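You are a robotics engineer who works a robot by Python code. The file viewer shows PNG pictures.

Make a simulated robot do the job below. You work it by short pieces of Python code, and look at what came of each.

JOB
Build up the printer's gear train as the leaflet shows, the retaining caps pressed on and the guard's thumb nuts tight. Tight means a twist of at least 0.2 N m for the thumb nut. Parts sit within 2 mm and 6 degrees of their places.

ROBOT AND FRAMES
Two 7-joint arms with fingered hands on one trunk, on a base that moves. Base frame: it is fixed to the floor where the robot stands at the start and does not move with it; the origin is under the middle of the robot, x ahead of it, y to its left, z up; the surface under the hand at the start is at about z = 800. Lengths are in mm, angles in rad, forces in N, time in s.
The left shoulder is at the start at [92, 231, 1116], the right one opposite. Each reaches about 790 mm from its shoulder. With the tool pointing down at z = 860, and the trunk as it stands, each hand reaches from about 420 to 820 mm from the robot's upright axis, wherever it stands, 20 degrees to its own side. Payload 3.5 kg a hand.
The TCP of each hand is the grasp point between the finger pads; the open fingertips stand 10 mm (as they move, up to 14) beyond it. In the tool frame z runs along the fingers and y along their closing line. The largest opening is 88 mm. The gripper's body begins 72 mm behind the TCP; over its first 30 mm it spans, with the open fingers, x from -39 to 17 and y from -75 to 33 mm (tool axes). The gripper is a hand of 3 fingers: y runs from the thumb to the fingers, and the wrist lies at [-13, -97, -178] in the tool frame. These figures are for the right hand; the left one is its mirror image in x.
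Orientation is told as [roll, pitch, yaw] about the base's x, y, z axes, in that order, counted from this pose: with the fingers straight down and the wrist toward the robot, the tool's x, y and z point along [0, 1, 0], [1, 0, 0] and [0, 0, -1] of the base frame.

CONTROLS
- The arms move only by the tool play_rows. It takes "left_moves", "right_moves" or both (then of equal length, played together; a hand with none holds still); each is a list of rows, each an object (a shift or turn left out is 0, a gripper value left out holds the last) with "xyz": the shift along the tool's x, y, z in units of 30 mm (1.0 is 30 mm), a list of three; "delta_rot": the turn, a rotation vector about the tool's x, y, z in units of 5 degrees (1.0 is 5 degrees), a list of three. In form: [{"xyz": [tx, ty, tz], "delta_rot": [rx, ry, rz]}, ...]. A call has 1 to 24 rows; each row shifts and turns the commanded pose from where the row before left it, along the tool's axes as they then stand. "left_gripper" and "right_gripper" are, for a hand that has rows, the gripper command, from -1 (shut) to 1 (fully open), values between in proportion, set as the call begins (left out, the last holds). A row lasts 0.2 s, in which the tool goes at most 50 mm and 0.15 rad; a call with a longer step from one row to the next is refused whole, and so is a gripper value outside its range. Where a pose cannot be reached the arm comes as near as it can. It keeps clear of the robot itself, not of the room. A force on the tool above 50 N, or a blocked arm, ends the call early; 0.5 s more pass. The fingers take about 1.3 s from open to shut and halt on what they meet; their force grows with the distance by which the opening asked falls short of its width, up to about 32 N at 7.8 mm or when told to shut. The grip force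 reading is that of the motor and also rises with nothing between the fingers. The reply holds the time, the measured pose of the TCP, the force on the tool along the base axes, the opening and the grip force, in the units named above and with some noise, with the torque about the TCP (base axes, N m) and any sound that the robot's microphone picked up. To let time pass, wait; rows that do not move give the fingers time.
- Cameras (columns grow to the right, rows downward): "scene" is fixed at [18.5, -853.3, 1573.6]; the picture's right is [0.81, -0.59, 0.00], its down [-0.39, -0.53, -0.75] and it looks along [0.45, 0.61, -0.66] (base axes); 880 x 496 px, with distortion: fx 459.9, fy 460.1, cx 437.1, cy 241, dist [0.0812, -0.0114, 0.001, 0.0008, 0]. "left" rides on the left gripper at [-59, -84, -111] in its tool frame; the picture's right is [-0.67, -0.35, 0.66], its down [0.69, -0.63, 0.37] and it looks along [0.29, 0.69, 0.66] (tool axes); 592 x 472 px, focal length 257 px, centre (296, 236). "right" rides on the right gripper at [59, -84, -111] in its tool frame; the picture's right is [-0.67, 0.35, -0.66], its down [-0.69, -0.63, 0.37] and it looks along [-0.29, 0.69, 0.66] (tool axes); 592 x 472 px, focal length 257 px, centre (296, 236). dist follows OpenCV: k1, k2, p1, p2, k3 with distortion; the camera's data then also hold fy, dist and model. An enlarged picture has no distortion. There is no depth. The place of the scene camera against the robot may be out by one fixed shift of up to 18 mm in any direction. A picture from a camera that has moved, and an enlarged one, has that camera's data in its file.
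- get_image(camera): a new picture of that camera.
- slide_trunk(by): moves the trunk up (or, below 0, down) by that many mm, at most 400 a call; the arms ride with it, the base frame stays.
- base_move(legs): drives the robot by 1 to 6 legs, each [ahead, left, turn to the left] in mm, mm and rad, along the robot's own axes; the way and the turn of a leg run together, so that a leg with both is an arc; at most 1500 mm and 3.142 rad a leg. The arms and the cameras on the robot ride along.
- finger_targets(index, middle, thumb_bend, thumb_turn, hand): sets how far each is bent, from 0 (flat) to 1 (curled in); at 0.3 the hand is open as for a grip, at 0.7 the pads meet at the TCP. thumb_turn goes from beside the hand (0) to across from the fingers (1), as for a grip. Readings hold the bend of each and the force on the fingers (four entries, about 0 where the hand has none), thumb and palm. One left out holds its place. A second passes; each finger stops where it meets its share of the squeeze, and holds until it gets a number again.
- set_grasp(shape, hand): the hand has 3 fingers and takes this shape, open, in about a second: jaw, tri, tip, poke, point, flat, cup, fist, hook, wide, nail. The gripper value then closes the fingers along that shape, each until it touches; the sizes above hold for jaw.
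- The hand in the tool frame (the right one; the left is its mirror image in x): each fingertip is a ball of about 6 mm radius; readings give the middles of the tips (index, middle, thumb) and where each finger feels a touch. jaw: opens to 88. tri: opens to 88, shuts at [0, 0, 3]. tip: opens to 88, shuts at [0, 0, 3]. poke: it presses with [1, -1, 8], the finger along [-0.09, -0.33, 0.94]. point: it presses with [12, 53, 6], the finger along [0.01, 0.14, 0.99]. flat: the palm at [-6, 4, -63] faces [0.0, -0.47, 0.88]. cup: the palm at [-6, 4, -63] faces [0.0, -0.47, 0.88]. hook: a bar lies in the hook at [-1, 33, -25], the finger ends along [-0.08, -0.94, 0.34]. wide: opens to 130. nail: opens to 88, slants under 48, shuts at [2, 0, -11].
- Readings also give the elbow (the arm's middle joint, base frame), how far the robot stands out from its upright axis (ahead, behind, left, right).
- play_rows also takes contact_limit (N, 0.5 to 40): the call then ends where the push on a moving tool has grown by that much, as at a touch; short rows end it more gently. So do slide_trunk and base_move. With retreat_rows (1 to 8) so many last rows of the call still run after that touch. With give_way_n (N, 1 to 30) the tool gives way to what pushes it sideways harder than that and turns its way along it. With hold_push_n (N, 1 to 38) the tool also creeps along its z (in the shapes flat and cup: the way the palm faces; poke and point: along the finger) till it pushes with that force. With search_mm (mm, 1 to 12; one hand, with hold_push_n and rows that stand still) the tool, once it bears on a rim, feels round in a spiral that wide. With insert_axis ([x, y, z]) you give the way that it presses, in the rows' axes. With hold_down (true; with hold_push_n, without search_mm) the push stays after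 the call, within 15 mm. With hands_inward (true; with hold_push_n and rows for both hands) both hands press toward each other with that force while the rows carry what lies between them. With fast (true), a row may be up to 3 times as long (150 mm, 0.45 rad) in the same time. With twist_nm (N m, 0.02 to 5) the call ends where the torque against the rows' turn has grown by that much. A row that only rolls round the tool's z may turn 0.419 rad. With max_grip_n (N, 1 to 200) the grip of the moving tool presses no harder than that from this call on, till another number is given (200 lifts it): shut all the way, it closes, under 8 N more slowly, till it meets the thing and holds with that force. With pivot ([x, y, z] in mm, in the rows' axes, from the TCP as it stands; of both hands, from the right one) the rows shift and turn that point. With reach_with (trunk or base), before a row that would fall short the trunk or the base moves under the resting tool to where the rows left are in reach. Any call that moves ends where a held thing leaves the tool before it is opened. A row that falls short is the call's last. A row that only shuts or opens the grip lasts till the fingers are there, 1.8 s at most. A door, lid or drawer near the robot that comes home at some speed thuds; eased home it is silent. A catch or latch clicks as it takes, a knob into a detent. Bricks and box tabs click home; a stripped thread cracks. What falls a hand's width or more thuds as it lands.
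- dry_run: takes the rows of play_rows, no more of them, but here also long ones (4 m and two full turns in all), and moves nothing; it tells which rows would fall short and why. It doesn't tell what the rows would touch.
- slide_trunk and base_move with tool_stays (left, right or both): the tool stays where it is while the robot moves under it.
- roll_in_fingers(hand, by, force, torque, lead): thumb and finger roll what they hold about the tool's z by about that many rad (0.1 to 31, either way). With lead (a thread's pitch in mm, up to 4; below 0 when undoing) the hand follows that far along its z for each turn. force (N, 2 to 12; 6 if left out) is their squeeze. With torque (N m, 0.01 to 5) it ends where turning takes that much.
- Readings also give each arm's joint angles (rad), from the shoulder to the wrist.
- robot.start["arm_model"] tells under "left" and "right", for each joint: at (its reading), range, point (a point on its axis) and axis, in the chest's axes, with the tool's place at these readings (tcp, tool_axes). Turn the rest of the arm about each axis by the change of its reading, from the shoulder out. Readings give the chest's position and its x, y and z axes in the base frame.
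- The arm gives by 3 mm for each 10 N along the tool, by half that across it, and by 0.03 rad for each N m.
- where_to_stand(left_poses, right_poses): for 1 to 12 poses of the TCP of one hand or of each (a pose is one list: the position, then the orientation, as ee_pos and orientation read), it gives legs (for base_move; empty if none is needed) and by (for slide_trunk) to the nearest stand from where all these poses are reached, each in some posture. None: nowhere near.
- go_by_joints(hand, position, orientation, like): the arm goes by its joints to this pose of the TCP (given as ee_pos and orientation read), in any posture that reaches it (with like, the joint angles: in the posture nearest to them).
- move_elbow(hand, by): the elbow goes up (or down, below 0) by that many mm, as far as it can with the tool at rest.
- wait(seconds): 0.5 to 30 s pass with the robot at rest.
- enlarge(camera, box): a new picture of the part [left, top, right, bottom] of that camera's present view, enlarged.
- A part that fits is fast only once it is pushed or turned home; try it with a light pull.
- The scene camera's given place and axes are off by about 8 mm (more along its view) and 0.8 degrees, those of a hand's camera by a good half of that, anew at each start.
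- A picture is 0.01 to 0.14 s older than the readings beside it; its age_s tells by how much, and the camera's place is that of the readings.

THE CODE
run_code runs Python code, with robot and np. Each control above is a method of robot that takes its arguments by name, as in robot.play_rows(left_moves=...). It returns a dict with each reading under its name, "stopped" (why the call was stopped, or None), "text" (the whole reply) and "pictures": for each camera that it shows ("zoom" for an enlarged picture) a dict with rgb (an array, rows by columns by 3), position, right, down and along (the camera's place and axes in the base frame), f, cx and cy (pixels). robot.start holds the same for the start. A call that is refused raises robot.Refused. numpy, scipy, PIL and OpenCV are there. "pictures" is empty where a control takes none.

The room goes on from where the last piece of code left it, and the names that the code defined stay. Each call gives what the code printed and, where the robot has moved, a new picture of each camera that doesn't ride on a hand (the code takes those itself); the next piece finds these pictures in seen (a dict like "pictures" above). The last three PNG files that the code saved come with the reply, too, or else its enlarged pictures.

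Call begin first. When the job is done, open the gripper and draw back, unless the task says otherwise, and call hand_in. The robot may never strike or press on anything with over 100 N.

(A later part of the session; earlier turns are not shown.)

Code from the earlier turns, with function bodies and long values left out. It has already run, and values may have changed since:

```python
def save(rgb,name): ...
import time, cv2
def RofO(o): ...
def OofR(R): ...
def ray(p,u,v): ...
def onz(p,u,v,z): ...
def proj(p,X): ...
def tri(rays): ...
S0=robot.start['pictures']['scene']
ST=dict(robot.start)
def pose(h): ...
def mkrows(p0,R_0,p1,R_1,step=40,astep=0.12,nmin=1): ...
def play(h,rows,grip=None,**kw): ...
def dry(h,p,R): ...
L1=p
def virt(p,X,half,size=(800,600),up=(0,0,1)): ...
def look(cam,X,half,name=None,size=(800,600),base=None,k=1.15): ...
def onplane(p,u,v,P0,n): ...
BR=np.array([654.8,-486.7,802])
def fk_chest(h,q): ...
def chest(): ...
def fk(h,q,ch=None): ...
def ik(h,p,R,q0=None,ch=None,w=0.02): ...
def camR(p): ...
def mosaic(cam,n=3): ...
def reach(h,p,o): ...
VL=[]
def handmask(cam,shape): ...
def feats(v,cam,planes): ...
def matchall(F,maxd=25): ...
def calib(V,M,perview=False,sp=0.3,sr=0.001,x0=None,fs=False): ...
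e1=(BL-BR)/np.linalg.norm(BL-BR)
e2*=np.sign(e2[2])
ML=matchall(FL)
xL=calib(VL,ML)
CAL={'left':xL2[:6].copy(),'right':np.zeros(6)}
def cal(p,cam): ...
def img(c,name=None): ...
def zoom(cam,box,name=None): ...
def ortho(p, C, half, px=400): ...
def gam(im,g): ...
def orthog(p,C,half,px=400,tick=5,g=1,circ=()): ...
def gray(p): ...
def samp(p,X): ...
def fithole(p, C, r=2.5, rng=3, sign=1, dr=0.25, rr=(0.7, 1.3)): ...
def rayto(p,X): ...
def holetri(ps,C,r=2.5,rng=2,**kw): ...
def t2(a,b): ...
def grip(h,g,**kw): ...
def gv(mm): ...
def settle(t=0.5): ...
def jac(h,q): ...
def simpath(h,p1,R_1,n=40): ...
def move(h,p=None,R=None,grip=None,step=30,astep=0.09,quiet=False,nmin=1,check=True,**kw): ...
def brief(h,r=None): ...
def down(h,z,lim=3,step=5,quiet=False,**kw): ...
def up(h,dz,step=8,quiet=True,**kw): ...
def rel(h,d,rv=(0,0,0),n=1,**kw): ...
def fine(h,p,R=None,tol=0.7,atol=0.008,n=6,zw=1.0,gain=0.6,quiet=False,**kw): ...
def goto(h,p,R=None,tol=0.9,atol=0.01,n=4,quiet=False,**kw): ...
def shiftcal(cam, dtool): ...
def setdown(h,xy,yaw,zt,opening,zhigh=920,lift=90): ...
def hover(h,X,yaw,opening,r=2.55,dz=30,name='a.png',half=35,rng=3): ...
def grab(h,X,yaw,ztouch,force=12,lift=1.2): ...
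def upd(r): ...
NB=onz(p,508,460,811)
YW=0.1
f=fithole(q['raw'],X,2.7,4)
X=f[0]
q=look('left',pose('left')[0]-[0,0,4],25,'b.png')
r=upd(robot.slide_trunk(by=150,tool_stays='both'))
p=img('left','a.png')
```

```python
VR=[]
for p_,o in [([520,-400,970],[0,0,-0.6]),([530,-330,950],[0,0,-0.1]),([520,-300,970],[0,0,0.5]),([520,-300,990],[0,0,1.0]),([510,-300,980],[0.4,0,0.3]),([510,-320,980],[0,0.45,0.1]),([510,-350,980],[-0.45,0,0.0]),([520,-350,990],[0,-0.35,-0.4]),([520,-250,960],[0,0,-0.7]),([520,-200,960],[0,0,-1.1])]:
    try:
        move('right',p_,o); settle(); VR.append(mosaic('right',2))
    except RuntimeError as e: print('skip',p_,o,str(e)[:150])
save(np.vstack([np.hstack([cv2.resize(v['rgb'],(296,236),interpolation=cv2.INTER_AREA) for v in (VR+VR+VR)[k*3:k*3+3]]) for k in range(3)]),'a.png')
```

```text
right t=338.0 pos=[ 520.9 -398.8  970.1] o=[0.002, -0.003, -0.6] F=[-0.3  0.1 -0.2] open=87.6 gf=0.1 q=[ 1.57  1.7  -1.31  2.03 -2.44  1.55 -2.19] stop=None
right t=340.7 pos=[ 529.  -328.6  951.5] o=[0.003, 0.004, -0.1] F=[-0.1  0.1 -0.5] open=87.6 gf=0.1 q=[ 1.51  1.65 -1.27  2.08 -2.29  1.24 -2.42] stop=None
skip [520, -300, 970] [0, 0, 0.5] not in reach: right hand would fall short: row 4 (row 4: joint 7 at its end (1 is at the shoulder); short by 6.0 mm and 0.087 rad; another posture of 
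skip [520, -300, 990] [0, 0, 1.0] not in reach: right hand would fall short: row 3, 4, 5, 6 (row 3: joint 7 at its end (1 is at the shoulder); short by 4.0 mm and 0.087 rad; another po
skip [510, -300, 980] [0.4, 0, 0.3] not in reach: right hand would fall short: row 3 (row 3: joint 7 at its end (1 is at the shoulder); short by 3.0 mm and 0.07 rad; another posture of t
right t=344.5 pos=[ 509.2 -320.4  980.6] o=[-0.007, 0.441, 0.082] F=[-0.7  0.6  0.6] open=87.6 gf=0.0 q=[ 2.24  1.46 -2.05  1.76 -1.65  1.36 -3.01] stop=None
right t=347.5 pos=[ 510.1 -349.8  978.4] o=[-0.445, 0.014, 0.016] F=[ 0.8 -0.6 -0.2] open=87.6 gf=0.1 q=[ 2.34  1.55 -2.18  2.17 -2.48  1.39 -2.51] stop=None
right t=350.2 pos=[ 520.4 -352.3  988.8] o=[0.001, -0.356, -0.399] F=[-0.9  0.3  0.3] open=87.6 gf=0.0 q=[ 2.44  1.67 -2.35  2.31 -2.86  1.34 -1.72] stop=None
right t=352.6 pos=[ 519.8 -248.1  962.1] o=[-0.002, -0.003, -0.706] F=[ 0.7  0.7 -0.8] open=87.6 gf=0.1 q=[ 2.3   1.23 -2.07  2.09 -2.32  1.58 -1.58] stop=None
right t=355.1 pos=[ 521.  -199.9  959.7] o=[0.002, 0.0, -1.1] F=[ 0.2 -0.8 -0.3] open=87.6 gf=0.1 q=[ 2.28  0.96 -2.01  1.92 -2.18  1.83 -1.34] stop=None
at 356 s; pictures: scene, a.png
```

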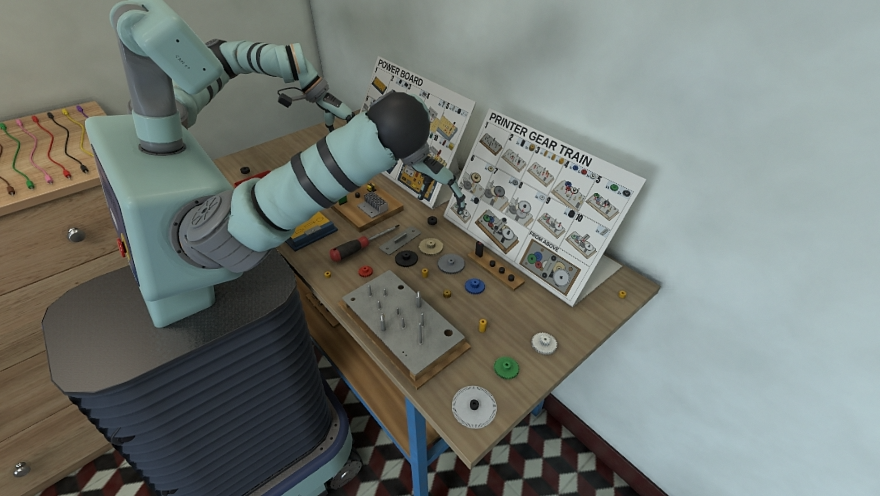

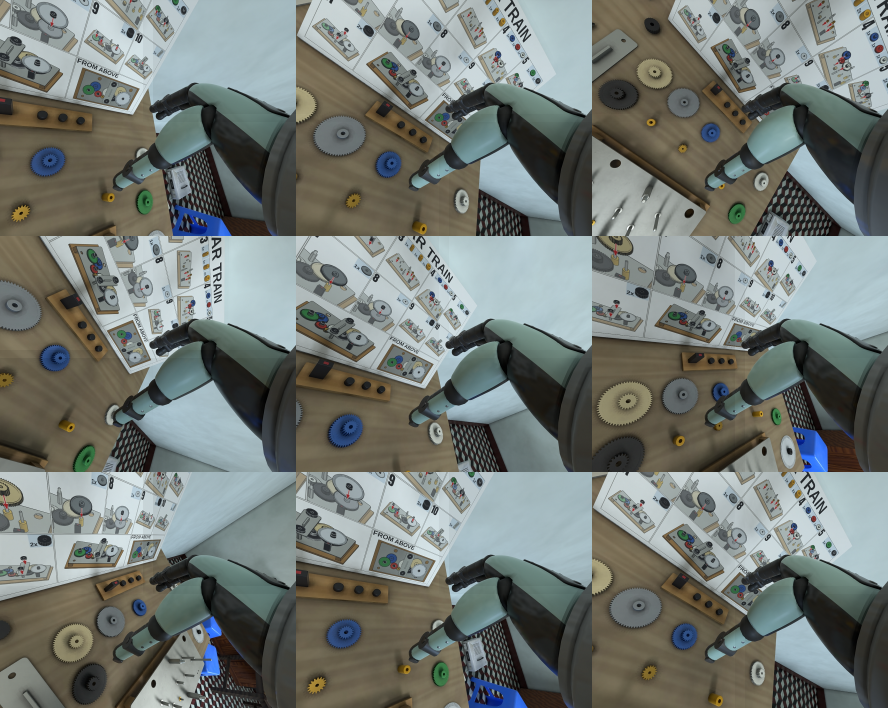

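```python
planesR=[(np.array([250,-600,805.]),np.array([1.,0,0]),np.array([0,1.,0]),400,550,3),(BR-20*e1,e1,e2,470,320,2.5)]
FR=[feats(v,'right',planesR) for v in VR]; MR=matchall(FR)
xR=calib(VR,MR); xR2=calib(VR,MR,True,x0=xR,sp=0.6,sr=0.002)
xL3=calib(VL,ML,True,x0=xL,sp=0.6,sr=0.002)
```

```text
n 2241 median |e| mrad 1.272 dt [-0.45  5.3   3.67] dr [-4.25  6.34  1.92] f 0.0
n 2241 median |e| mrad 0.134 dt [-0.05  5.94  5.28] dr [-8.57 -2.54 -3.41] f 0.0
[[-0.29 -0.03 -0.2  -0.35  0.3   0.66]
 [ 0.55  0.42  0.15 -0.42  0.55 -0.47]
 [-0.48 -0.45  0.23  0.27  0.71  1.15]
 [ 0.24  1.51 -0.23 -0.18 -0.57  1.18]
 [-0.14 -0.08  0.03  0.68  0.48 -0.4 ]
 [ 0.24 -0.7   0.45  0.11 -0.75 -0.23]
 [-0.05  0.25 -0.39 -0.19 -0.61 -1.3 ]]
n 5029 median |e| mrad 0.132 dt [ 1.96 -4.42 -3.32] dr [  0.94  -3.14 -10.37] f -0.0
[[-0.02 -0.11 -0.23 -0.46 -1.03  0.23]
 [ 0.17 -0.04 -0.02  0.39  0.34 -0.35]
 [ 0.12  0.48 -0.7  -0.39  0.59  0.13]
 [-0.08 -0.98  0.06 -0.16 -0.53 -0.13]
 [-0.18  0.21  0.48  0.13 -0.58 -0.4 ]
 [ 1.28 -0.04  0.21 -0.66  0.24 -0.17]
 [ 0.88  0.39 -0.19 -0.37 -0.29 -0.04]
 [-0.83 -0.04  0.99 -0.13  1.3   2.01]
 [-1.23 -0.34 -0.12  1.13 -0.06 -0.52]]
at 356 s; pictures: none, as the robot has not moved
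```

```python
CAL['right']=xR2[:6].copy()
move('right',[520,-400,1000],[0,0,-0.7])
move('right',[560,-600,980],[0,0,-0.3]); settle()
B1=mosaic('right',2); save(cv2.resize(B1['rgb'],None,fx=0.7,fy=0.7,interpolation=cv2.INTER_AREA),'a.png')
move('right',[420,-520,1080],[0,0,-1.8]); settle()
B2=img('right','b.png')
```

```text
right t=358.8 pos=[ 518.6 -402.   998.3] o=[-0.002, 0.004, -0.7] F=[0.4 0.2 0.2] open=87.6 gf=0.1 q=[ 2.39  1.65 -2.18  2.   -2.31  1.47 -2.05] stop=None
Traceback (most recent call last):
  File "code51", line 4, in <module>
    move('right',[560,-600,980],[0,0,-0.3]); settle()
    ~~~~^^^^^^^^^^^^^^^^^^^^^^^^^^^^^^^^^^^
  File "code27", line 37, in move
    if 'every row is in reach' not in t: raise RuntimeError('not in reach: '+t)
                                         ^^^^^^^^^^^^^^^^^^^^^^^^^^^^^^^^^^^^^^
RuntimeError: not in reach: right hand would fall short: row 4 (row 4: joint 7 at its end (1 is at the shoulder); short by 19.0 mm and 0.035 rad; another posture of the arm reaches the last pose; with reach_with the robot looks for a place from which the rows are in reach)
right fingertips at the last pose, as now bent (base frame): [[609.0, -608.0, 979.0], [606.0, -622.0, 978.0], [513.0, -584.0, 979.0]]
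at 359 s; pictures: scene
```

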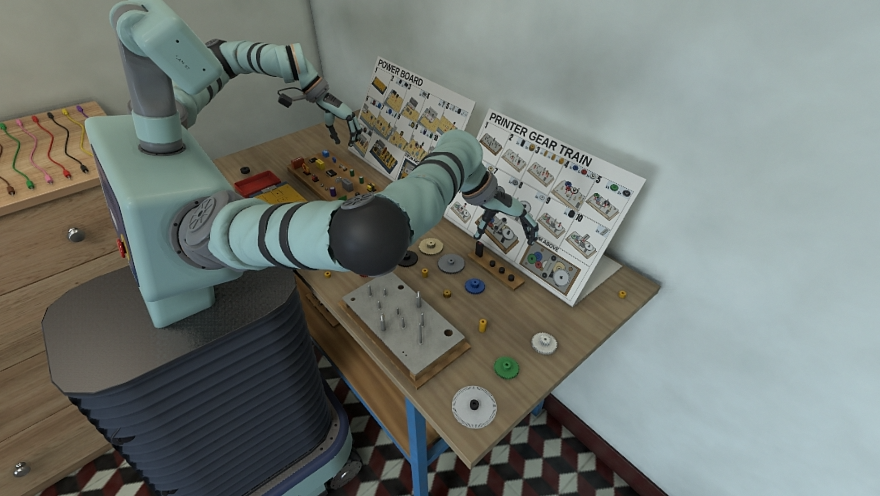

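```python
move('right',[540,-620,980],[0,0,-0.75]); settle()
B1=mosaic('right',2); save(cv2.resize(B1['rgb'],None,fx=0.7,fy=0.7,interpolation=cv2.INTER_AREA),'a.png')
move('right',[420,-520,1050],[0,0,-2.0]); settle()
B2=img('right','b.png')
```

```text
right t=361.6 pos=[ 540.9 -619.   981.2] o=[0.007, -0.004, -0.75] F=[ 0.8  0.3 -0.7] open=87.6 gf=0.0 q=[ 2.12  1.74 -2.13  1.36 -1.95  1.05 -2.56] stop=None
right t=366.4 pos=[ 419.7 -518.7 1050.7] o=[0.006, 0.003, -2.002] F=[-0.6 -0.3 -1.4] open=87.6 gf=0.0 q=[ 2.55  1.72 -2.27  1.75 -2.69  2.56 -1.9 ] stop=None
at 367 s; pictures: scene, a.png, b.png
```

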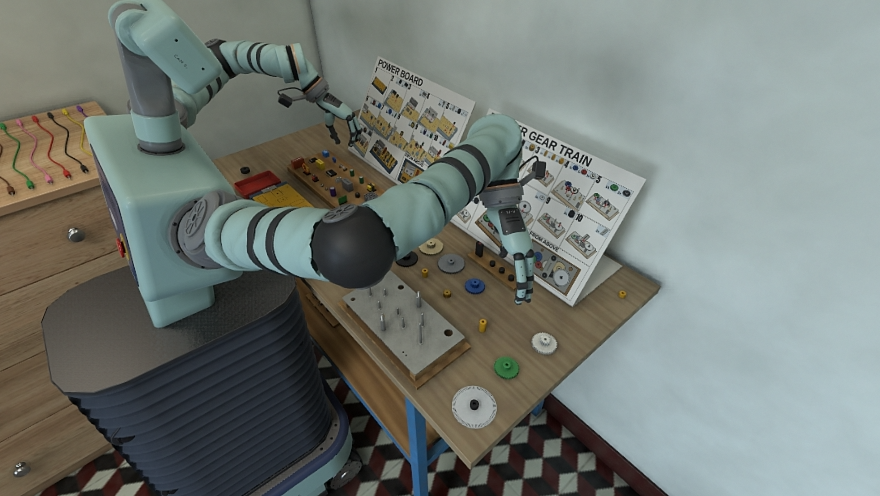

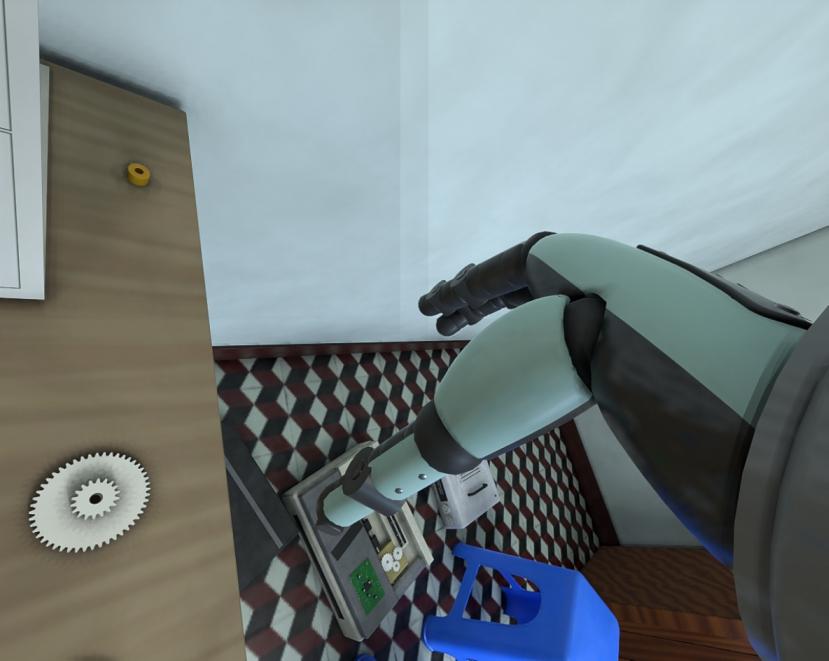

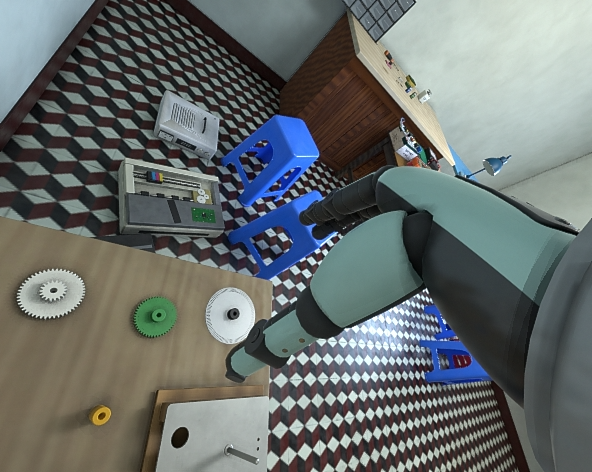

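```python
print('stool feet',[onz(B2,*uv,0) for uv in [(230,238),(262,276),(245,205),(224,162)]])
print('printer',[onz(B2,*uv,0) for uv in [(120,235),(222,236)]])
print('table NR corner',onz(B2,272,281,800),'edge',onz(B2,269,465,800),'right edge',onz(B2,0,218,800))
k=1/0.7
print('spacer',onz(B1,139*k,171*k,808),'far corner',onz(B1,186*k,112*k,800),'leaflet BR',onz(B1,44*k,298*k,803),'foot far',onz(B1,49*k,66*k,801))
print('triang',tri([ray(B1,139*k,171*k),ray(S0,622.4,293.5)]))
Lc=cal(L1,'left'); print('bucket',onz(Lc,440,160,0),onz(Lc,440,160,250),onz(Lc,440,160,400))
zoom('scene',[280,330,520,496],'a.png');
```

```text
stool feet [array([   12.06, -1134.21,     0.  ]), array([-214.88, -983.19,    0.  ]), array([  -40.19, -1382.44,     0.  ]), array([  142.89, -1608.21,     0.  ])]
printer [array([ 474.02, -960.15,    0.  ]), array([   57.69, -1127.76,     0.  ])]
table NR corner [ 261.57 -620.43  800.  ] edge [ 239.09 -372.74  800.  ] right edge [ 593.2  -595.12  800.  ]
spacer [ 756.2  -547.76  808.  ] far corner [ 847.23 -581.    800.  ] leaflet BR [ 644.04 -505.55  803.  ] foot far [ 835.46 -492.63  801.  ]
triang (array([ 725.06, -544.67,  846.69]), [2.0149254203384985, 2.014925420338673])
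bucket [ -70.11 -752.51    0.  ] [  15.75 -564.3   250.  ] [  67.27 -451.38  400.  ]
at 367 s; pictures: a.png
```

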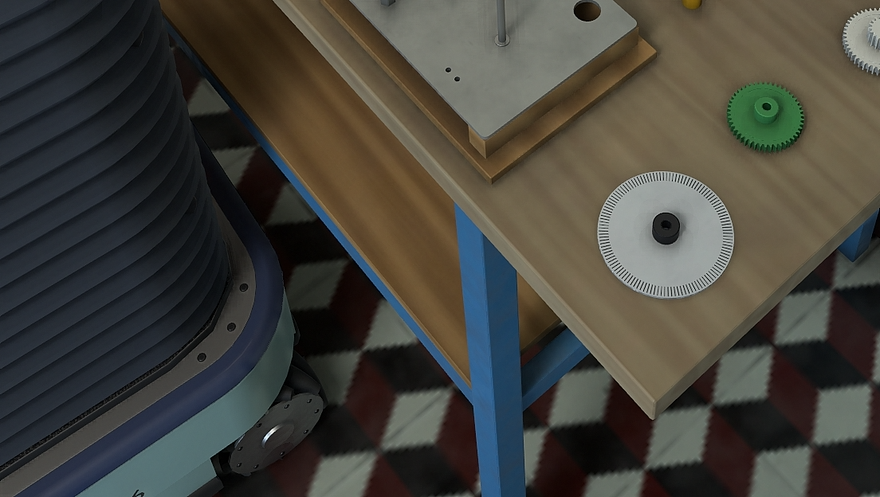

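```python
for p_,o in [([250,-620,1000],[0,0,-2.0]),([220,-620,1000],[0,0,-2.3]),([200,-650,1000],[0.0,0,-1.8])]:
    print(dry('right',p_,o)['text'].split('\n')[0])
move('right',[220,-620,1000],[0,0,-2.3]); settle()
B3=img('right','a.png')
```

```text
right hand would fall short: row 1, 2, 3, 4 (row 1: joint 3, 5 at its end (1 is at the shoulder); short by 7.0 mm and 0.0 rad; another posture of the arm reaches the last pose; with reach_with the robot looks for a place from which the rows are in reach)
right hand would fall short: row 1, 2, 3, 4 (row 1: joint 3, 5 at its end (1 is at the shoulder); short by 12.0 mm and 0.017 rad; another posture of the arm reaches the last pose; with reach_with the robot looks for a place from which the rows are in reach)
right hand would fall short: row 1, 2, 3, 4, 5 (row 1: joint 3, 5 at its end (1 is at the shoulder); short by 11.0 mm and 0.0 rad; another posture of the arm reaches the last pose; with reach_with the robot looks for a place from which the rows are in reach)
Traceback (most recent call last):
  File "code54", line 4, in <module>
    move('right',[220,-620,1000],[0,0,-2.3]); settle()
    ~~~~^^^^^^^^^^^^^^^^^^^^^^^^^^^^^^^^^^^^
  File "code27", line 37, in move
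    if 'every row is in reach' not in t: raise RuntimeError('not in reach: '+t)
                                         ^^^^^^^^^^^^^^^^^^^^^^^^^^^^^^^^^^^^^^
RuntimeError: not in reach: right hand would fall short: row 1, 2, 3, 4 (row 1: joint 3, 5 at its end (1 is at the shoulder); short by 12.0 mm and 0.017 rad; another posture of the arm reaches the last pose; with reach_with the robot looks for a place from which the rows are in reach)
right fingertips at the last pose, as now bent (base frame): [[191.0, -661.0, 1000.0], [180.0, -653.0, 999.0], [253.0, -584.0, 1001.0]]
at 367 s; pictures: scene
```

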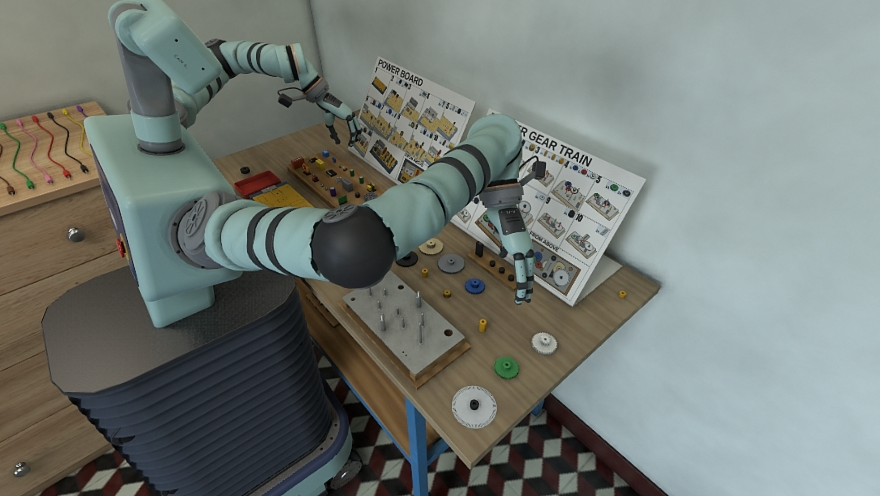

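```python
move('left',[370,-80,1000],[0,0,-1.7]); settle()
B3=img('left','a.png')
```

```text
left t=369.4 pos=[ 369.3  -80.  1000.9] o=[-0.004, 0.001, -1.696] F=[ 0.6  0.3 -0.1] open=20.1 gf=0.1 q=[ 1.62  0.6  -0.94  1.95  2.06 -1.46  0.4 ] stop=None
at 370 s; pictures: scene, a.png
```

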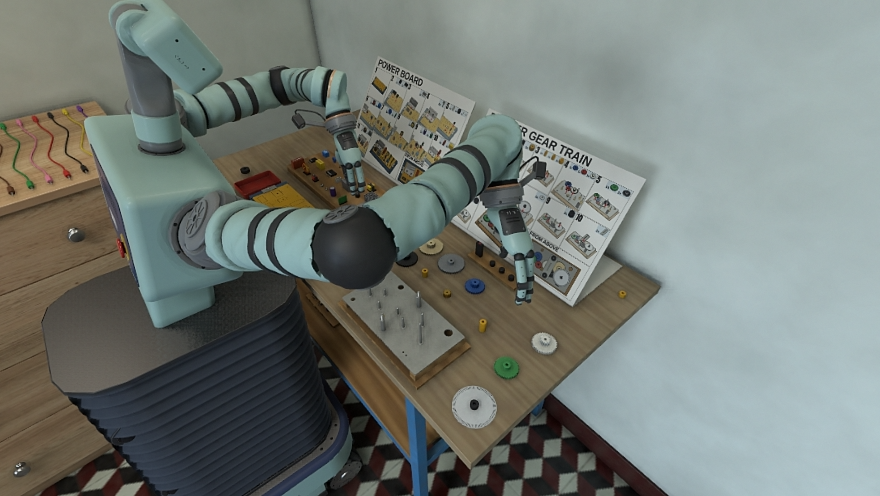

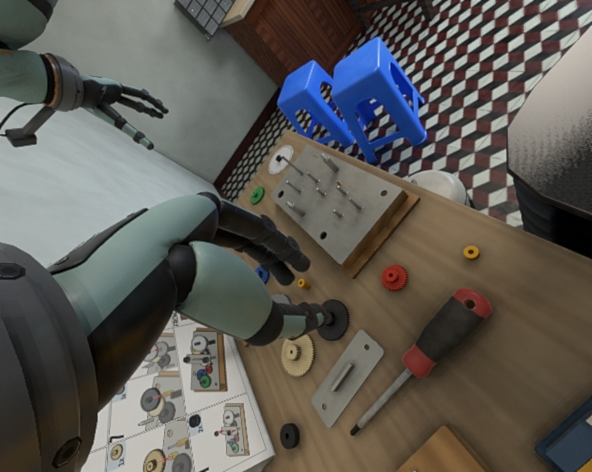

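```python
zoom('left',[380,130,520,242],'a.png')
print(tri([ray(Lc,413,163),ray(B3,410,176)]))
for z in (200,300,400): print(z,[onz(B3,*uv,z) for uv in [(410,176),(440,171),(466,200)]],[onz(Lc,*uv,z) for uv in [(413,163),(440,155),(464,185)]])
print('base corner',[onz(B3,508,150,z) for z in (700,750,800)],[onz(Lc,460,135,z) for z in (700,750,800)])
```

```text
(array([  87.01, -605.79,  311.19]), [8.85298946927194, 8.852989469271972])
200 [array([  44.99, -697.93,  200.  ]), array([ -21.42, -607.66,  200.  ]), array([  32.47, -451.67,  200.  ])] [array([  64.77, -693.71,  200.  ]), array([ -18.97, -621.14,  200.  ]), array([  36.19, -438.21,  200.  ])]
300 [array([  75.01, -620.24,  300.  ]), array([  15.87, -539.86,  300.  ]), array([  63.86, -400.96,  300.  ])] [array([  92.45, -609.19,  300.  ]), array([  17.14, -543.93,  300.  ]), array([  66.75, -379.4 ,  300.  ])]
400 [array([ 105.02, -542.55,  400.  ]), array([  53.16, -472.06,  400.  ]), array([  95.24, -350.26,  400.  ])] [array([ 120.14, -524.67,  400.  ]), array([  53.25, -466.71,  400.  ]), array([  97.31, -320.6 ,  400.  ])]
base corner [array([  97.46, -205.94,  700.  ]), array([ 124.3 , -179.65,  750.  ]), array([ 151.13, -153.35,  800.  ])] [array([ 109.19, -237.05,  700.  ]), array([ 132.55, -198.25,  750.  ]), array([ 155.92, -159.44,  800.  ])]
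at 370 s; pictures: a.png
```

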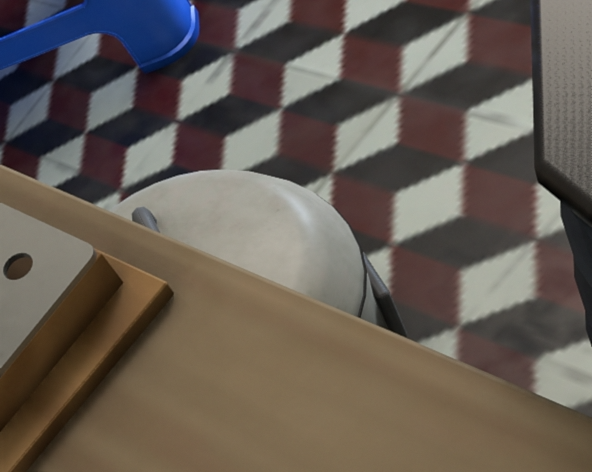

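```python
def sz(u,v): return 280+ (u-0)*(293/880)-26.5, 330+v*(166/497)
for uv,z in [((275,435),60),((325,400),60),((290,330),160),((230,420),160),((100,490),160)]:
    print(uv,onz(S0,*sz(*uv),z))
print('platform',[onz(S0,u,v,790) for u,v in [(62,392),(42,320),(240,333),(297,288)]])
for yaw in (0.2,0.35,0.5):
    print(robot.where_to_stand(right_poses=[[756,-548,809,0,0,yaw],[756,-548,850,0,0,yaw]])['text'])
```

```text
(275, 435) [ 158.22 -176.31   60.  ]
(325, 400) [ 216.47 -176.68   60.  ]
(290, 330) [ 208.05 -138.79  160.  ]
(230, 420) [ 120.31 -182.23  160.  ]
(100, 490) [  -3.7  -165.72  160.  ]
platform [array([-246.49,  -59.34,  790.  ]), array([-260.63,  159.3 ,  790.  ]), array([  47.5 , -118.54,  790.  ]), array([192.83, -68.02, 790.  ])]
legs: [[0.0, -225.0, 0.0], [0.0, 0.0, 0.262]]
by: -100.0
legs: [[0.0, -225.0, 0.0], [0.0, 0.0, 0.262]]
by: -100.0
legs: [[0.0, -225.0, 0.0], [0.0, 0.0, 0.262]]
by: -100.0
at 370 s; pictures: scene
```

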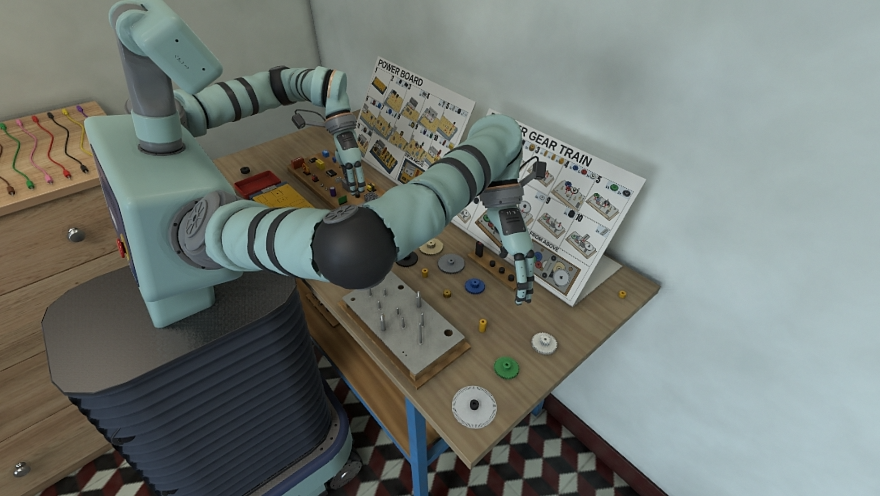

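```python
move('left',[430,200,1030],[0,0,-0.5])
move('right',[430,-480,1100],[0,0,-1.0])
q,e,m=ik('right',np.array([440,-470,1090]),[0,0,0.2],q0=[1.4,1.9,-1.0,1.9,2.0,-1.2,0.6]); print(q,e,m)
r=upd(robot.go_by_joints(hand='right',position=[440,-470,1090],orientation=[0,0,0.2],like=q.tolist())); brief('right'); print(ST['right_elbow'])
```

```text
left t=373.7 pos=[ 430.7  201.1 1028.5] o=[-0.001, 0.001, -0.506] F=[-0.3 -0.2  1. ] open=20.1 gf=0.1 q=[ 1.42  1.6  -0.8   2.36  1.94 -1.38  1.1 ] stop=None
right t=376.4 pos=[ 431.6 -479.8 1101. ] o=[-0.013, 0.0, -0.999] F=[-0.1 -0.9  0.4] open=87.6 gf=0.1 q=[ 2.69  1.96 -2.1   2.   -2.61  2.17 -2.52] stop=None
[ 1.82  2.11 -1.37  1.84  2.33 -1.34  0.34] 0.005947114836792319 0.45889888849918803
right t=381.5 pos=[ 439.3 -470.4 1089.7] o=[0.004, 0.003, 0.199] F=[-0.1 -0.3 -0.2] open=87.7 gf=0.0 q=[ 1.74  2.12 -1.29  1.84  2.35 -1.33  0.33] stop=None
[67.2, -518.2, 1202.1]
at 382 s; pictures: scene
```

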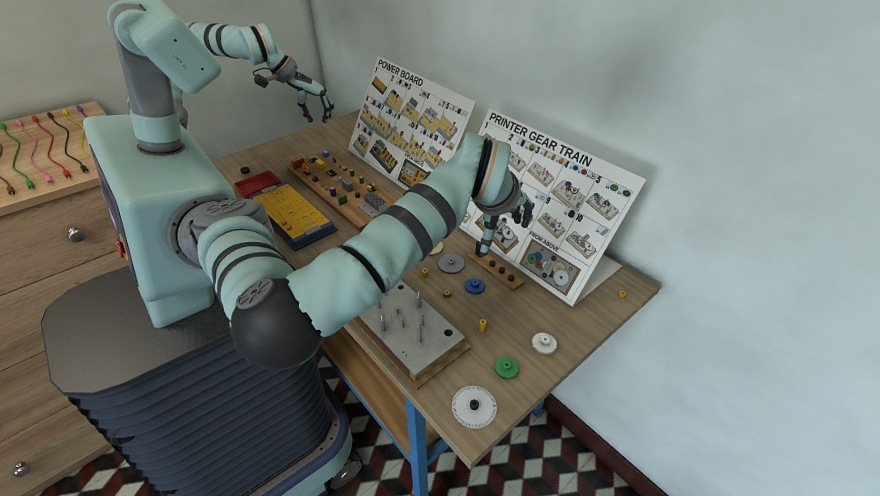

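```python
r=upd(robot.base_move(legs=[[0,-110,0]],contact_limit=5)); print(r['stopped'],ST['robot x, y, heading']); brief('right');brief('left')
move('right',[540,-600,1080],[0,0,0.3])
move('left',[520,130,1080],[0,0,-0.5])
r=upd(robot.slide_trunk(by=-150)); print(r['stopped'],ST['chest position'],ST['trunk travel left (down, up)']); brief('right');brief('left')
for yaw in (0.3,0.45,0.6):
    for z in (809,845): print(yaw,z,dry('right',[756,-548,z],[0,0,yaw])['text'].split('\n')[0])
```

```text
None [3.2, -109.2, 0.001]
right t=384.2 pos=[ 440.6 -581.  1090. ] o=[0.005, 0.003, 0.201] F=[0.7 0.2 0.2] open=87.7 gf=0.1 q=[ 1.74  2.12 -1.29  1.84  2.35 -1.33  0.33] stop=None
left t=384.2 pos=[ 431.1   88.7 1028.4] o=[0.003, 0.0, -0.504] F=[ 0.3 -0.7 -0.9] open=20.1 gf=0.1 q=[ 1.43  1.61 -0.8   2.35  1.94 -1.38  1.1 ] stop=None
right t=385.9 pos=[ 540.4 -598.9 1079.6] o=[0.0, 0.0, 0.302] F=[0.2 0.  0.2] open=87.7 gf=0.1 q=[ 1.7   1.78 -1.29  1.41  2.38 -1.36  0.11] stop=None
left t=387.4 pos=[ 519.2  129.9 1077.3] o=[-0.003, 0.001, -0.505] F=[-0.8 -0.2 -0.1] open=20.1 gf=0.1 q=[ 1.51  1.48 -0.8   1.93  2.09 -1.52  0.82] stop=None
None [111.3, -109.3, 918.2] [-25.0, 429.0]
right t=389.8 pos=[ 537.7 -597.9  933.3] o=[-0.003, -0.006, 0.298] F=[ 0.8 -0.6 -0.1] open=87.7 gf=0.0 q=[ 1.34  2.18 -0.71  1.59  2.61 -1.35  0.06] stop=None
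left t=389.8 pos=[517.5 131.2 931.9] o=[-0.002, -0.001, -0.503] F=[ 0.2  0.4 -0.3] open=20.1 gf=0.1 q=[ 1.7   1.71 -0.55  2.12  2.3  -1.66  0.98] stop=None
0.3 809 every row is in reach
0.3 845 every row is in reach
0.45 809 every row is in reach
0.45 845 every row is in reach
0.6 809 every row is in reach
0.6 845 every row is in reach
at 390 s; pictures: scene
```

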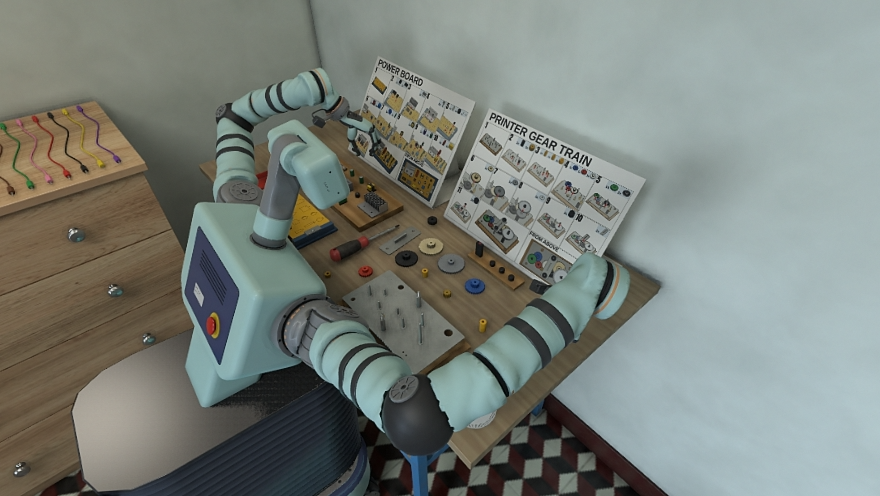

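```python
upd(robot.set_grasp(shape='tri',hand='right')); grip('right',gv(24))
YW=0.55
move('right',[600,-600,900],[0,0,YW],step=15); print(ST['right_elbow'])
r=move('right',[715,-580,865],[0,0,YW],step=5,contact_limit=3); assert not r['stopped']; print(ST['right_elbow'])
settle(); p=img('right','b.png'); X=np.array([756.2,-547.8,808])
q=look('right',X,25,'a.png',base=p); f=fithole(q['raw'],X,2.7,5); print(f)
```

```text
right t=393.9 pos=[ 600.6 -601.   898.7] o=[-0.002, -0.003, 0.556] F=[ 0.6 -0.4  1.3] open=22.9 gf=0.0 q=[ 1.39  1.81 -0.59  1.3   2.55 -1.61 -0.08] stop=None
[250.7, -626.5, 980.8]
right t=399.8 pos=[ 715.3 -579.6  864.7] o=[-0.003, 0.01, 0.544] F=[ 0.7 -0.1 -0.3] open=22.9 gf=0.2 q=[ 1.74  1.33 -0.66  0.79  2.21 -1.76 -0.12] stop=None
[374.3, -566.4, 942.4]
(array([ 757.6, -548.7,  808. ]), np.float64(2.7), np.float32(6.718422))
at 400 s; pictures: scene, b.png, a.png
```

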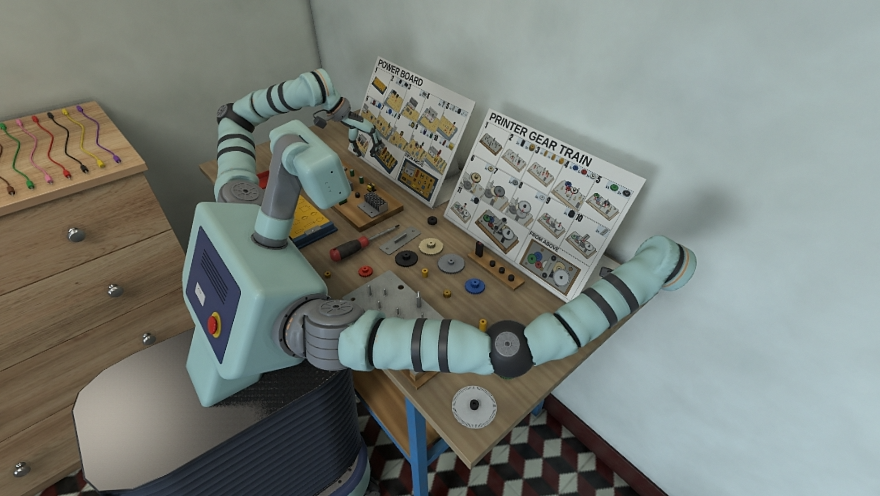

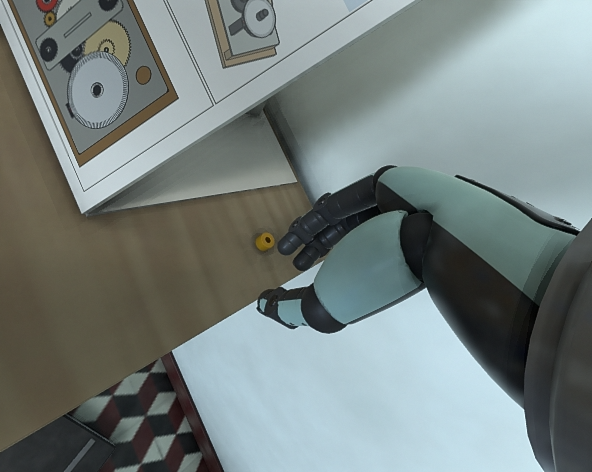

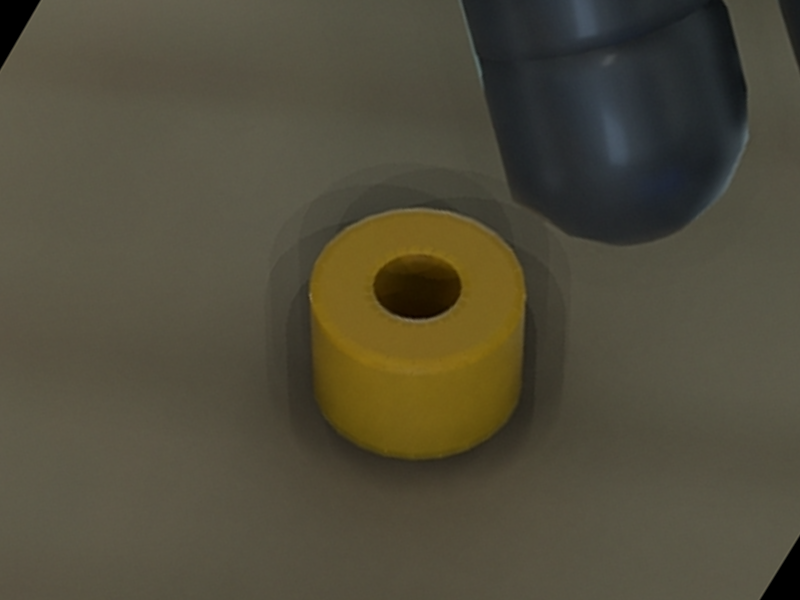

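```python
X=f[0]
r=upd(robot.move_elbow(hand='right',by=70)); print(ST['right_elbow']); brief('right')
r=move('right',[X[0],X[1],845],[0,0,YW],step=4,contact_limit=3); assert not r['stopped']; print(ST['right_elbow'])
r=down('right',833); assert not r['stopped']; print(ST['right_elbow'])
settle(); p=img('right','b.png'); q=look('right',X,25,'a.png',base=p); f=fithole(q['raw'],X,2.7,4); print(f)
```

```text
[359.0, -559.3, 1011.0]
right t=402.0 pos=[ 714.7 -580.6  863.6] o=[-0.003, 0.008, 0.544] F=[ 0.2 -0.4 -0.8] open=22.9 gf=0.1 q=[ 2.24  1.42 -1.8   0.79  2.77 -1.41 -0.4 ] stop=None
right t=406.2 pos=[ 756.9 -547.5  845.4] o=[0.002, 0.0, 0.554] F=[0.  0.4 1.4] open=22.9 gf=0.2 q=[ 2.04  1.23 -1.34  0.56  2.53 -1.52 -0.33] stop=None
[407.6, -526.7, 975.1]
right t=407.2 pos=[ 756.7 -548.8  833.8] o=[0.003, 0.0, 0.554] F=[ 0.2 -0.7  0.8] open=22.9 gf=0.0 q=[ 2.01  1.24 -1.33  0.6   2.52 -1.49 -0.34] stop=None
[404.2, -533.8, 967.5]
(array([ 758.25, -548.25,  808.  ]), np.float64(2.7), np.float32(6.241298))
at 408 s; pictures: scene, b.png, a.png
```

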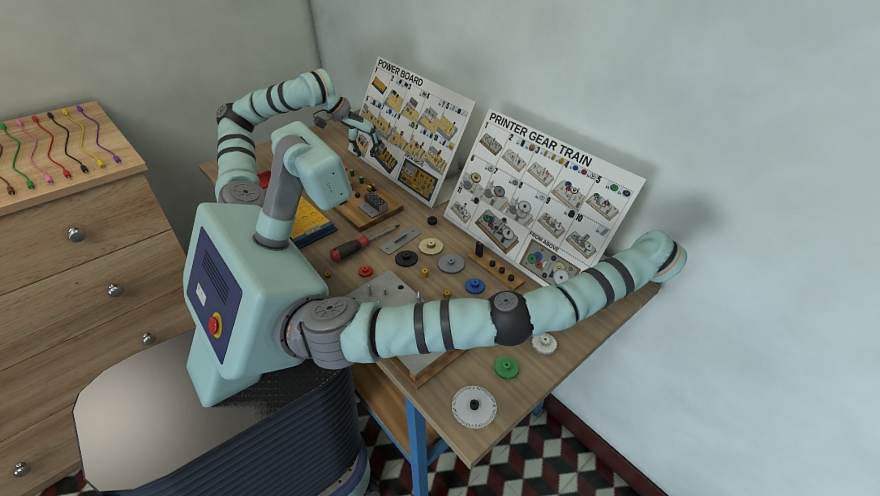

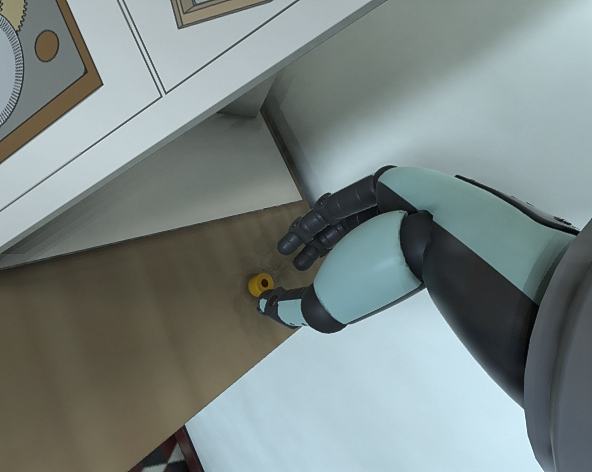

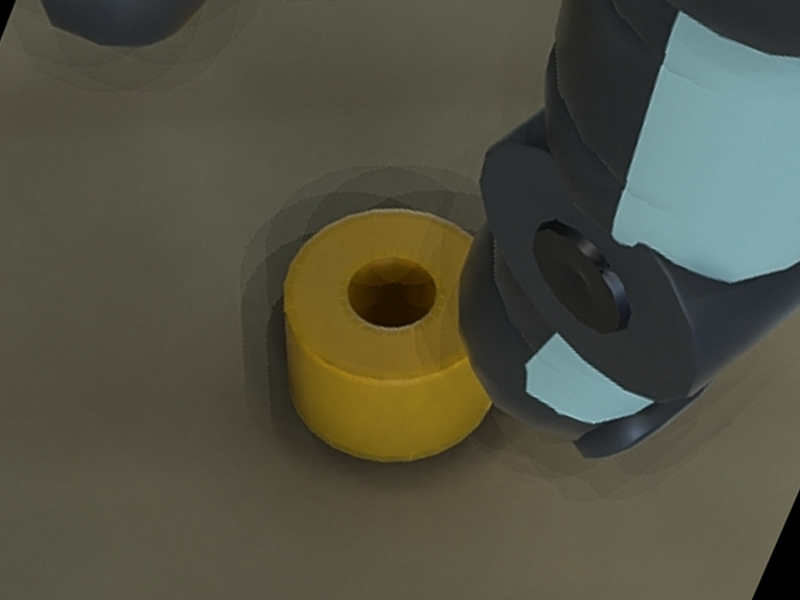

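```python
X=f[0]
grab('right',X,YW,809.5,force=7,lift=0.3); print(ST['right_elbow'])
up('right',15,step=3); brief('right'); q=look('right',pose('right')[0]-[0,0,4],25,'a.png')
```

```text
right t=414.9 pos=[ 758.7 -548.1  810.9] o=[-0.003, -0.001, 0.55] F=[ 0.1 -0.5  0.3] open=23.3 gf=0.1 q=[ 1.95  1.26 -1.32  0.65  2.49 -1.41 -0.36] stop=stopped in row 10 (right hand): the force on the tool changed by as much as was asked; the commanded pose now lies on the row's line, as far along as the tool got
[[10.8, 19.1, 10.1], None, [2.7, -22.0, 9.6]]
right t=417.2 pos=[ 759.  -548.2  811. ] o=[-0.003, -0.001, 0.55] F=[ 0.  -0.6  0.3] open=5.6 gf=6.0 q=[ 1.95  1.26 -1.32  0.65  2.49 -1.41 -0.36] stop=None
[[7.5, 7.1, 2.7], [-7.3, 8.3, 3.4], [-0.2, -10.9, 2.1]] [[5.2, 4.8, 3.7], [-4.1, 6.4, 3.3], [-0.1, -6.0, 1.9]] [2.8, 2.3, 0.0, 0.0, 4.7, 0.1]
[400.8, -539.5, 956.6]
right t=418.6 pos=[ 757.9 -547.6  824.2] o=[-0.003, -0.001, 0.55] F=[-0.9  0.5  0. ] open=6.7 gf=6.6 q=[ 1.98  1.25 -1.31  0.62  2.49 -1.46 -0.34] stop=None
at 419 s; pictures: scene, a.png
```

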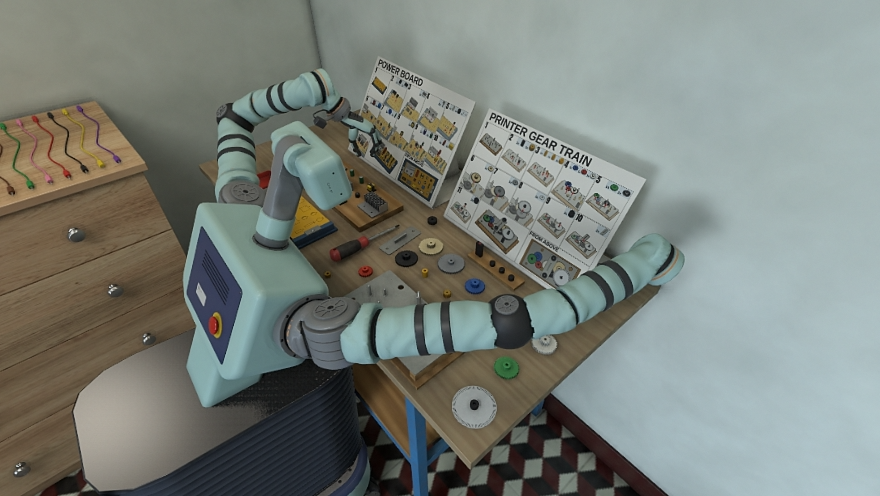

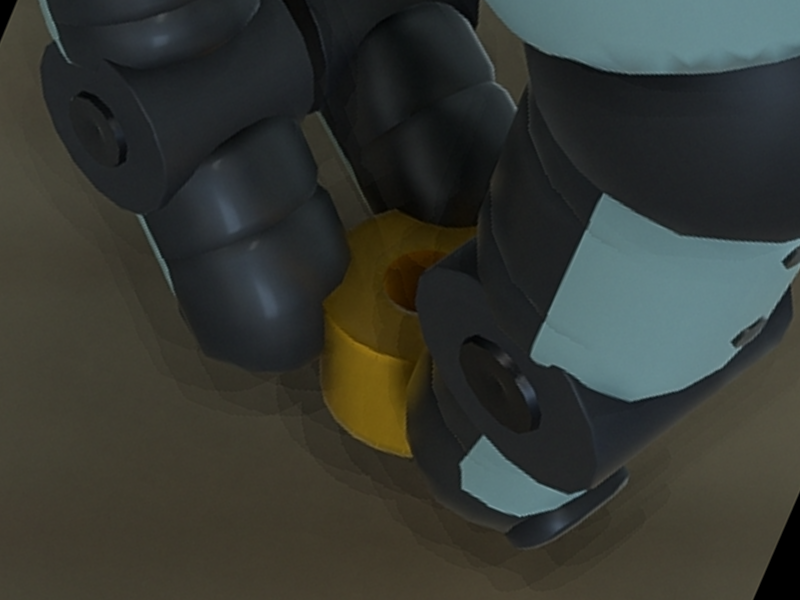

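```python
r=move('right',[720,-580,860],[0,0,YW],step=6); 
move('right',[600,-590,910],[0,0,0.4],step=12)
r=upd(robot.slide_trunk(by=150,tool_stays='both')); print(r['stopped'],ST['chest position']); brief('right');brief('left')
move('right',[510,-420,940],[0,0,0.0],step=15); settle()
B4=mosaic('right',2); save(orthog(B4,[520,-400,800],220,880,tick=50),'a.png')
```

```text
right t=421.7 pos=[ 720.  -581.4  860.5] o=[-0.003, -0.001, 0.55] F=[0.5 0.3 0.9] open=6.7 gf=7.3 q=[ 2.    1.4  -1.28  0.74  2.52 -1.55 -0.29] stop=None
right t=425.0 pos=[ 601.2 -590.3  909.9] o=[0.007, 0.004, 0.406] F=[ 0.2 -0.4  0.3] open=6.6 gf=6.9 q=[ 2.    1.88 -1.23  1.41  2.47 -1.51  0.08] stop=None
None [35.5, -111.1, 1095.0]
right t=427.9 pos=[ 599.7 -589.8  909.4] o=[0.007, 0.004, 0.397] F=[ 0.   0.1 -0.6] open=6.7 gf=6.7 q=[ 1.53  1.54 -1.57  1.24  2.46 -0.89 -0.36] stop=None
left t=427.9 pos=[520.3 132.2 930.3] o=[-0.005, 0.004, -0.506] F=[ 0.  -0.8  1.3] open=20.1 gf=0.1 q=[ 1.15  1.44 -0.85  2.05  1.66 -1.16  0.78] stop=None
right t=433.5 pos=[ 510.3 -421.4  940.1] o=[-0.004, 0.0, 0.007] F=[-0.7  0.1 -0.3] open=6.6 gf=6.8 q=[ 1.88  1.68 -1.74  2.16  1.46 -1.05  1.36] stop=None
at 434 s; pictures: scene, a.png
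```

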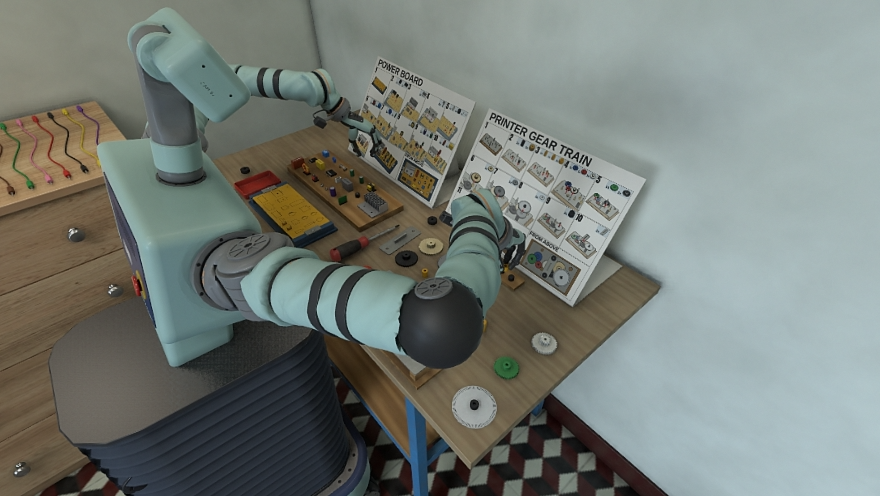

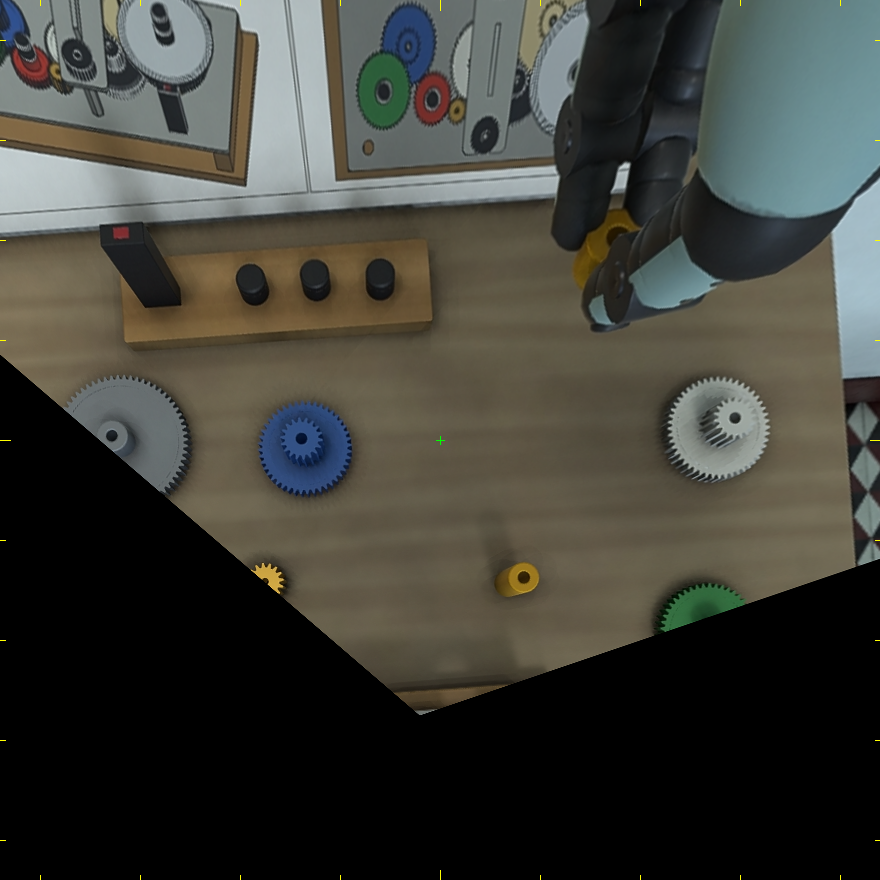

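```python
setdown('right',(515,-420),-0.3,811,20)
p=img('right'); look('right',[515,-420,806],30,'a.png',base=p)
move('right',[520,-420,1010],[0,0,0.0])
move('left',[480,150,1010],[0,0,-0.3])
r=upd(robot.base_move(legs=[[-120,60,0]],contact_limit=5)); print(r['stopped'],ST['robot x, y, heading']); brief('right');brief('left')
for yaw in (-0.6,0,0.5,0.9):
    print(yaw,dry('left',[NB[0],NB[1],811],[0,0,yaw])['text'].split('\n')[0])
```

```text
right t=442.0 pos=[ 513.9 -420.4  810.6] o=[0.001, -0.002, -0.3] F=[ 0.1  0.1 -0.1] open=6.1 gf=6.9 q=[ 1.58  1.42 -1.8   2.09  0.99 -1.16  2.07] stop=stopped in row 9 (right hand): the force on the tool changed by as much as was asked; the commanded pose now lies on the row's line, as far along as the tool got
right t=446.4 pos=[ 515.2 -421.   900.6] o=[0.001, -0.002, -0.3] F=[0.  0.2 0.1] open=20.2 gf=0.0 q=[ 1.76  1.55 -1.72  2.17  1.3  -1.26  1.9 ] stop=None
right t=448.4 pos=[ 518.9 -420.9 1009.8] o=[-0.002, 0.002, 0.0] F=[ 0.  -0.2 -1.5] open=20.2 gf=0.0 q=[ 1.92  1.69 -1.57  2.09  1.72 -1.23  1.26] stop=None
left t=449.8 pos=[ 478.9  152.2 1009. ] o=[-0.004, -0.005, -0.297] F=[ 0.1  0.2 -0.3] open=20.1 gf=0.0 q=[ 1.28  1.65 -0.79  2.21  1.81 -1.32  1.09] stop=None
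None [-121.3, -52.4, -0.006]
right t=453.1 pos=[ 400.8 -363.  1008.4] o=[-0.002, 0.004, -0.002] F=[-0.8 -0.2 -0.1] open=20.2 gf=0.1 q=[ 1.92  1.69 -1.57  2.09  1.71 -1.23  1.27] stop=None
left t=453.1 pos=[ 363.1  209.  1008.5] o=[-0.004, -0.003, -0.3] F=[-0.4 -0.9 -1.2] open=20.1 gf=0.1 q=[ 1.28  1.64 -0.79  2.21  1.81 -1.33  1.09] stop=None
-0.6 every row is in reach
0 every row is in reach
0.5 every row is in reach
0.9 every row is in reach
at 453 s; pictures: scene, a.png
```

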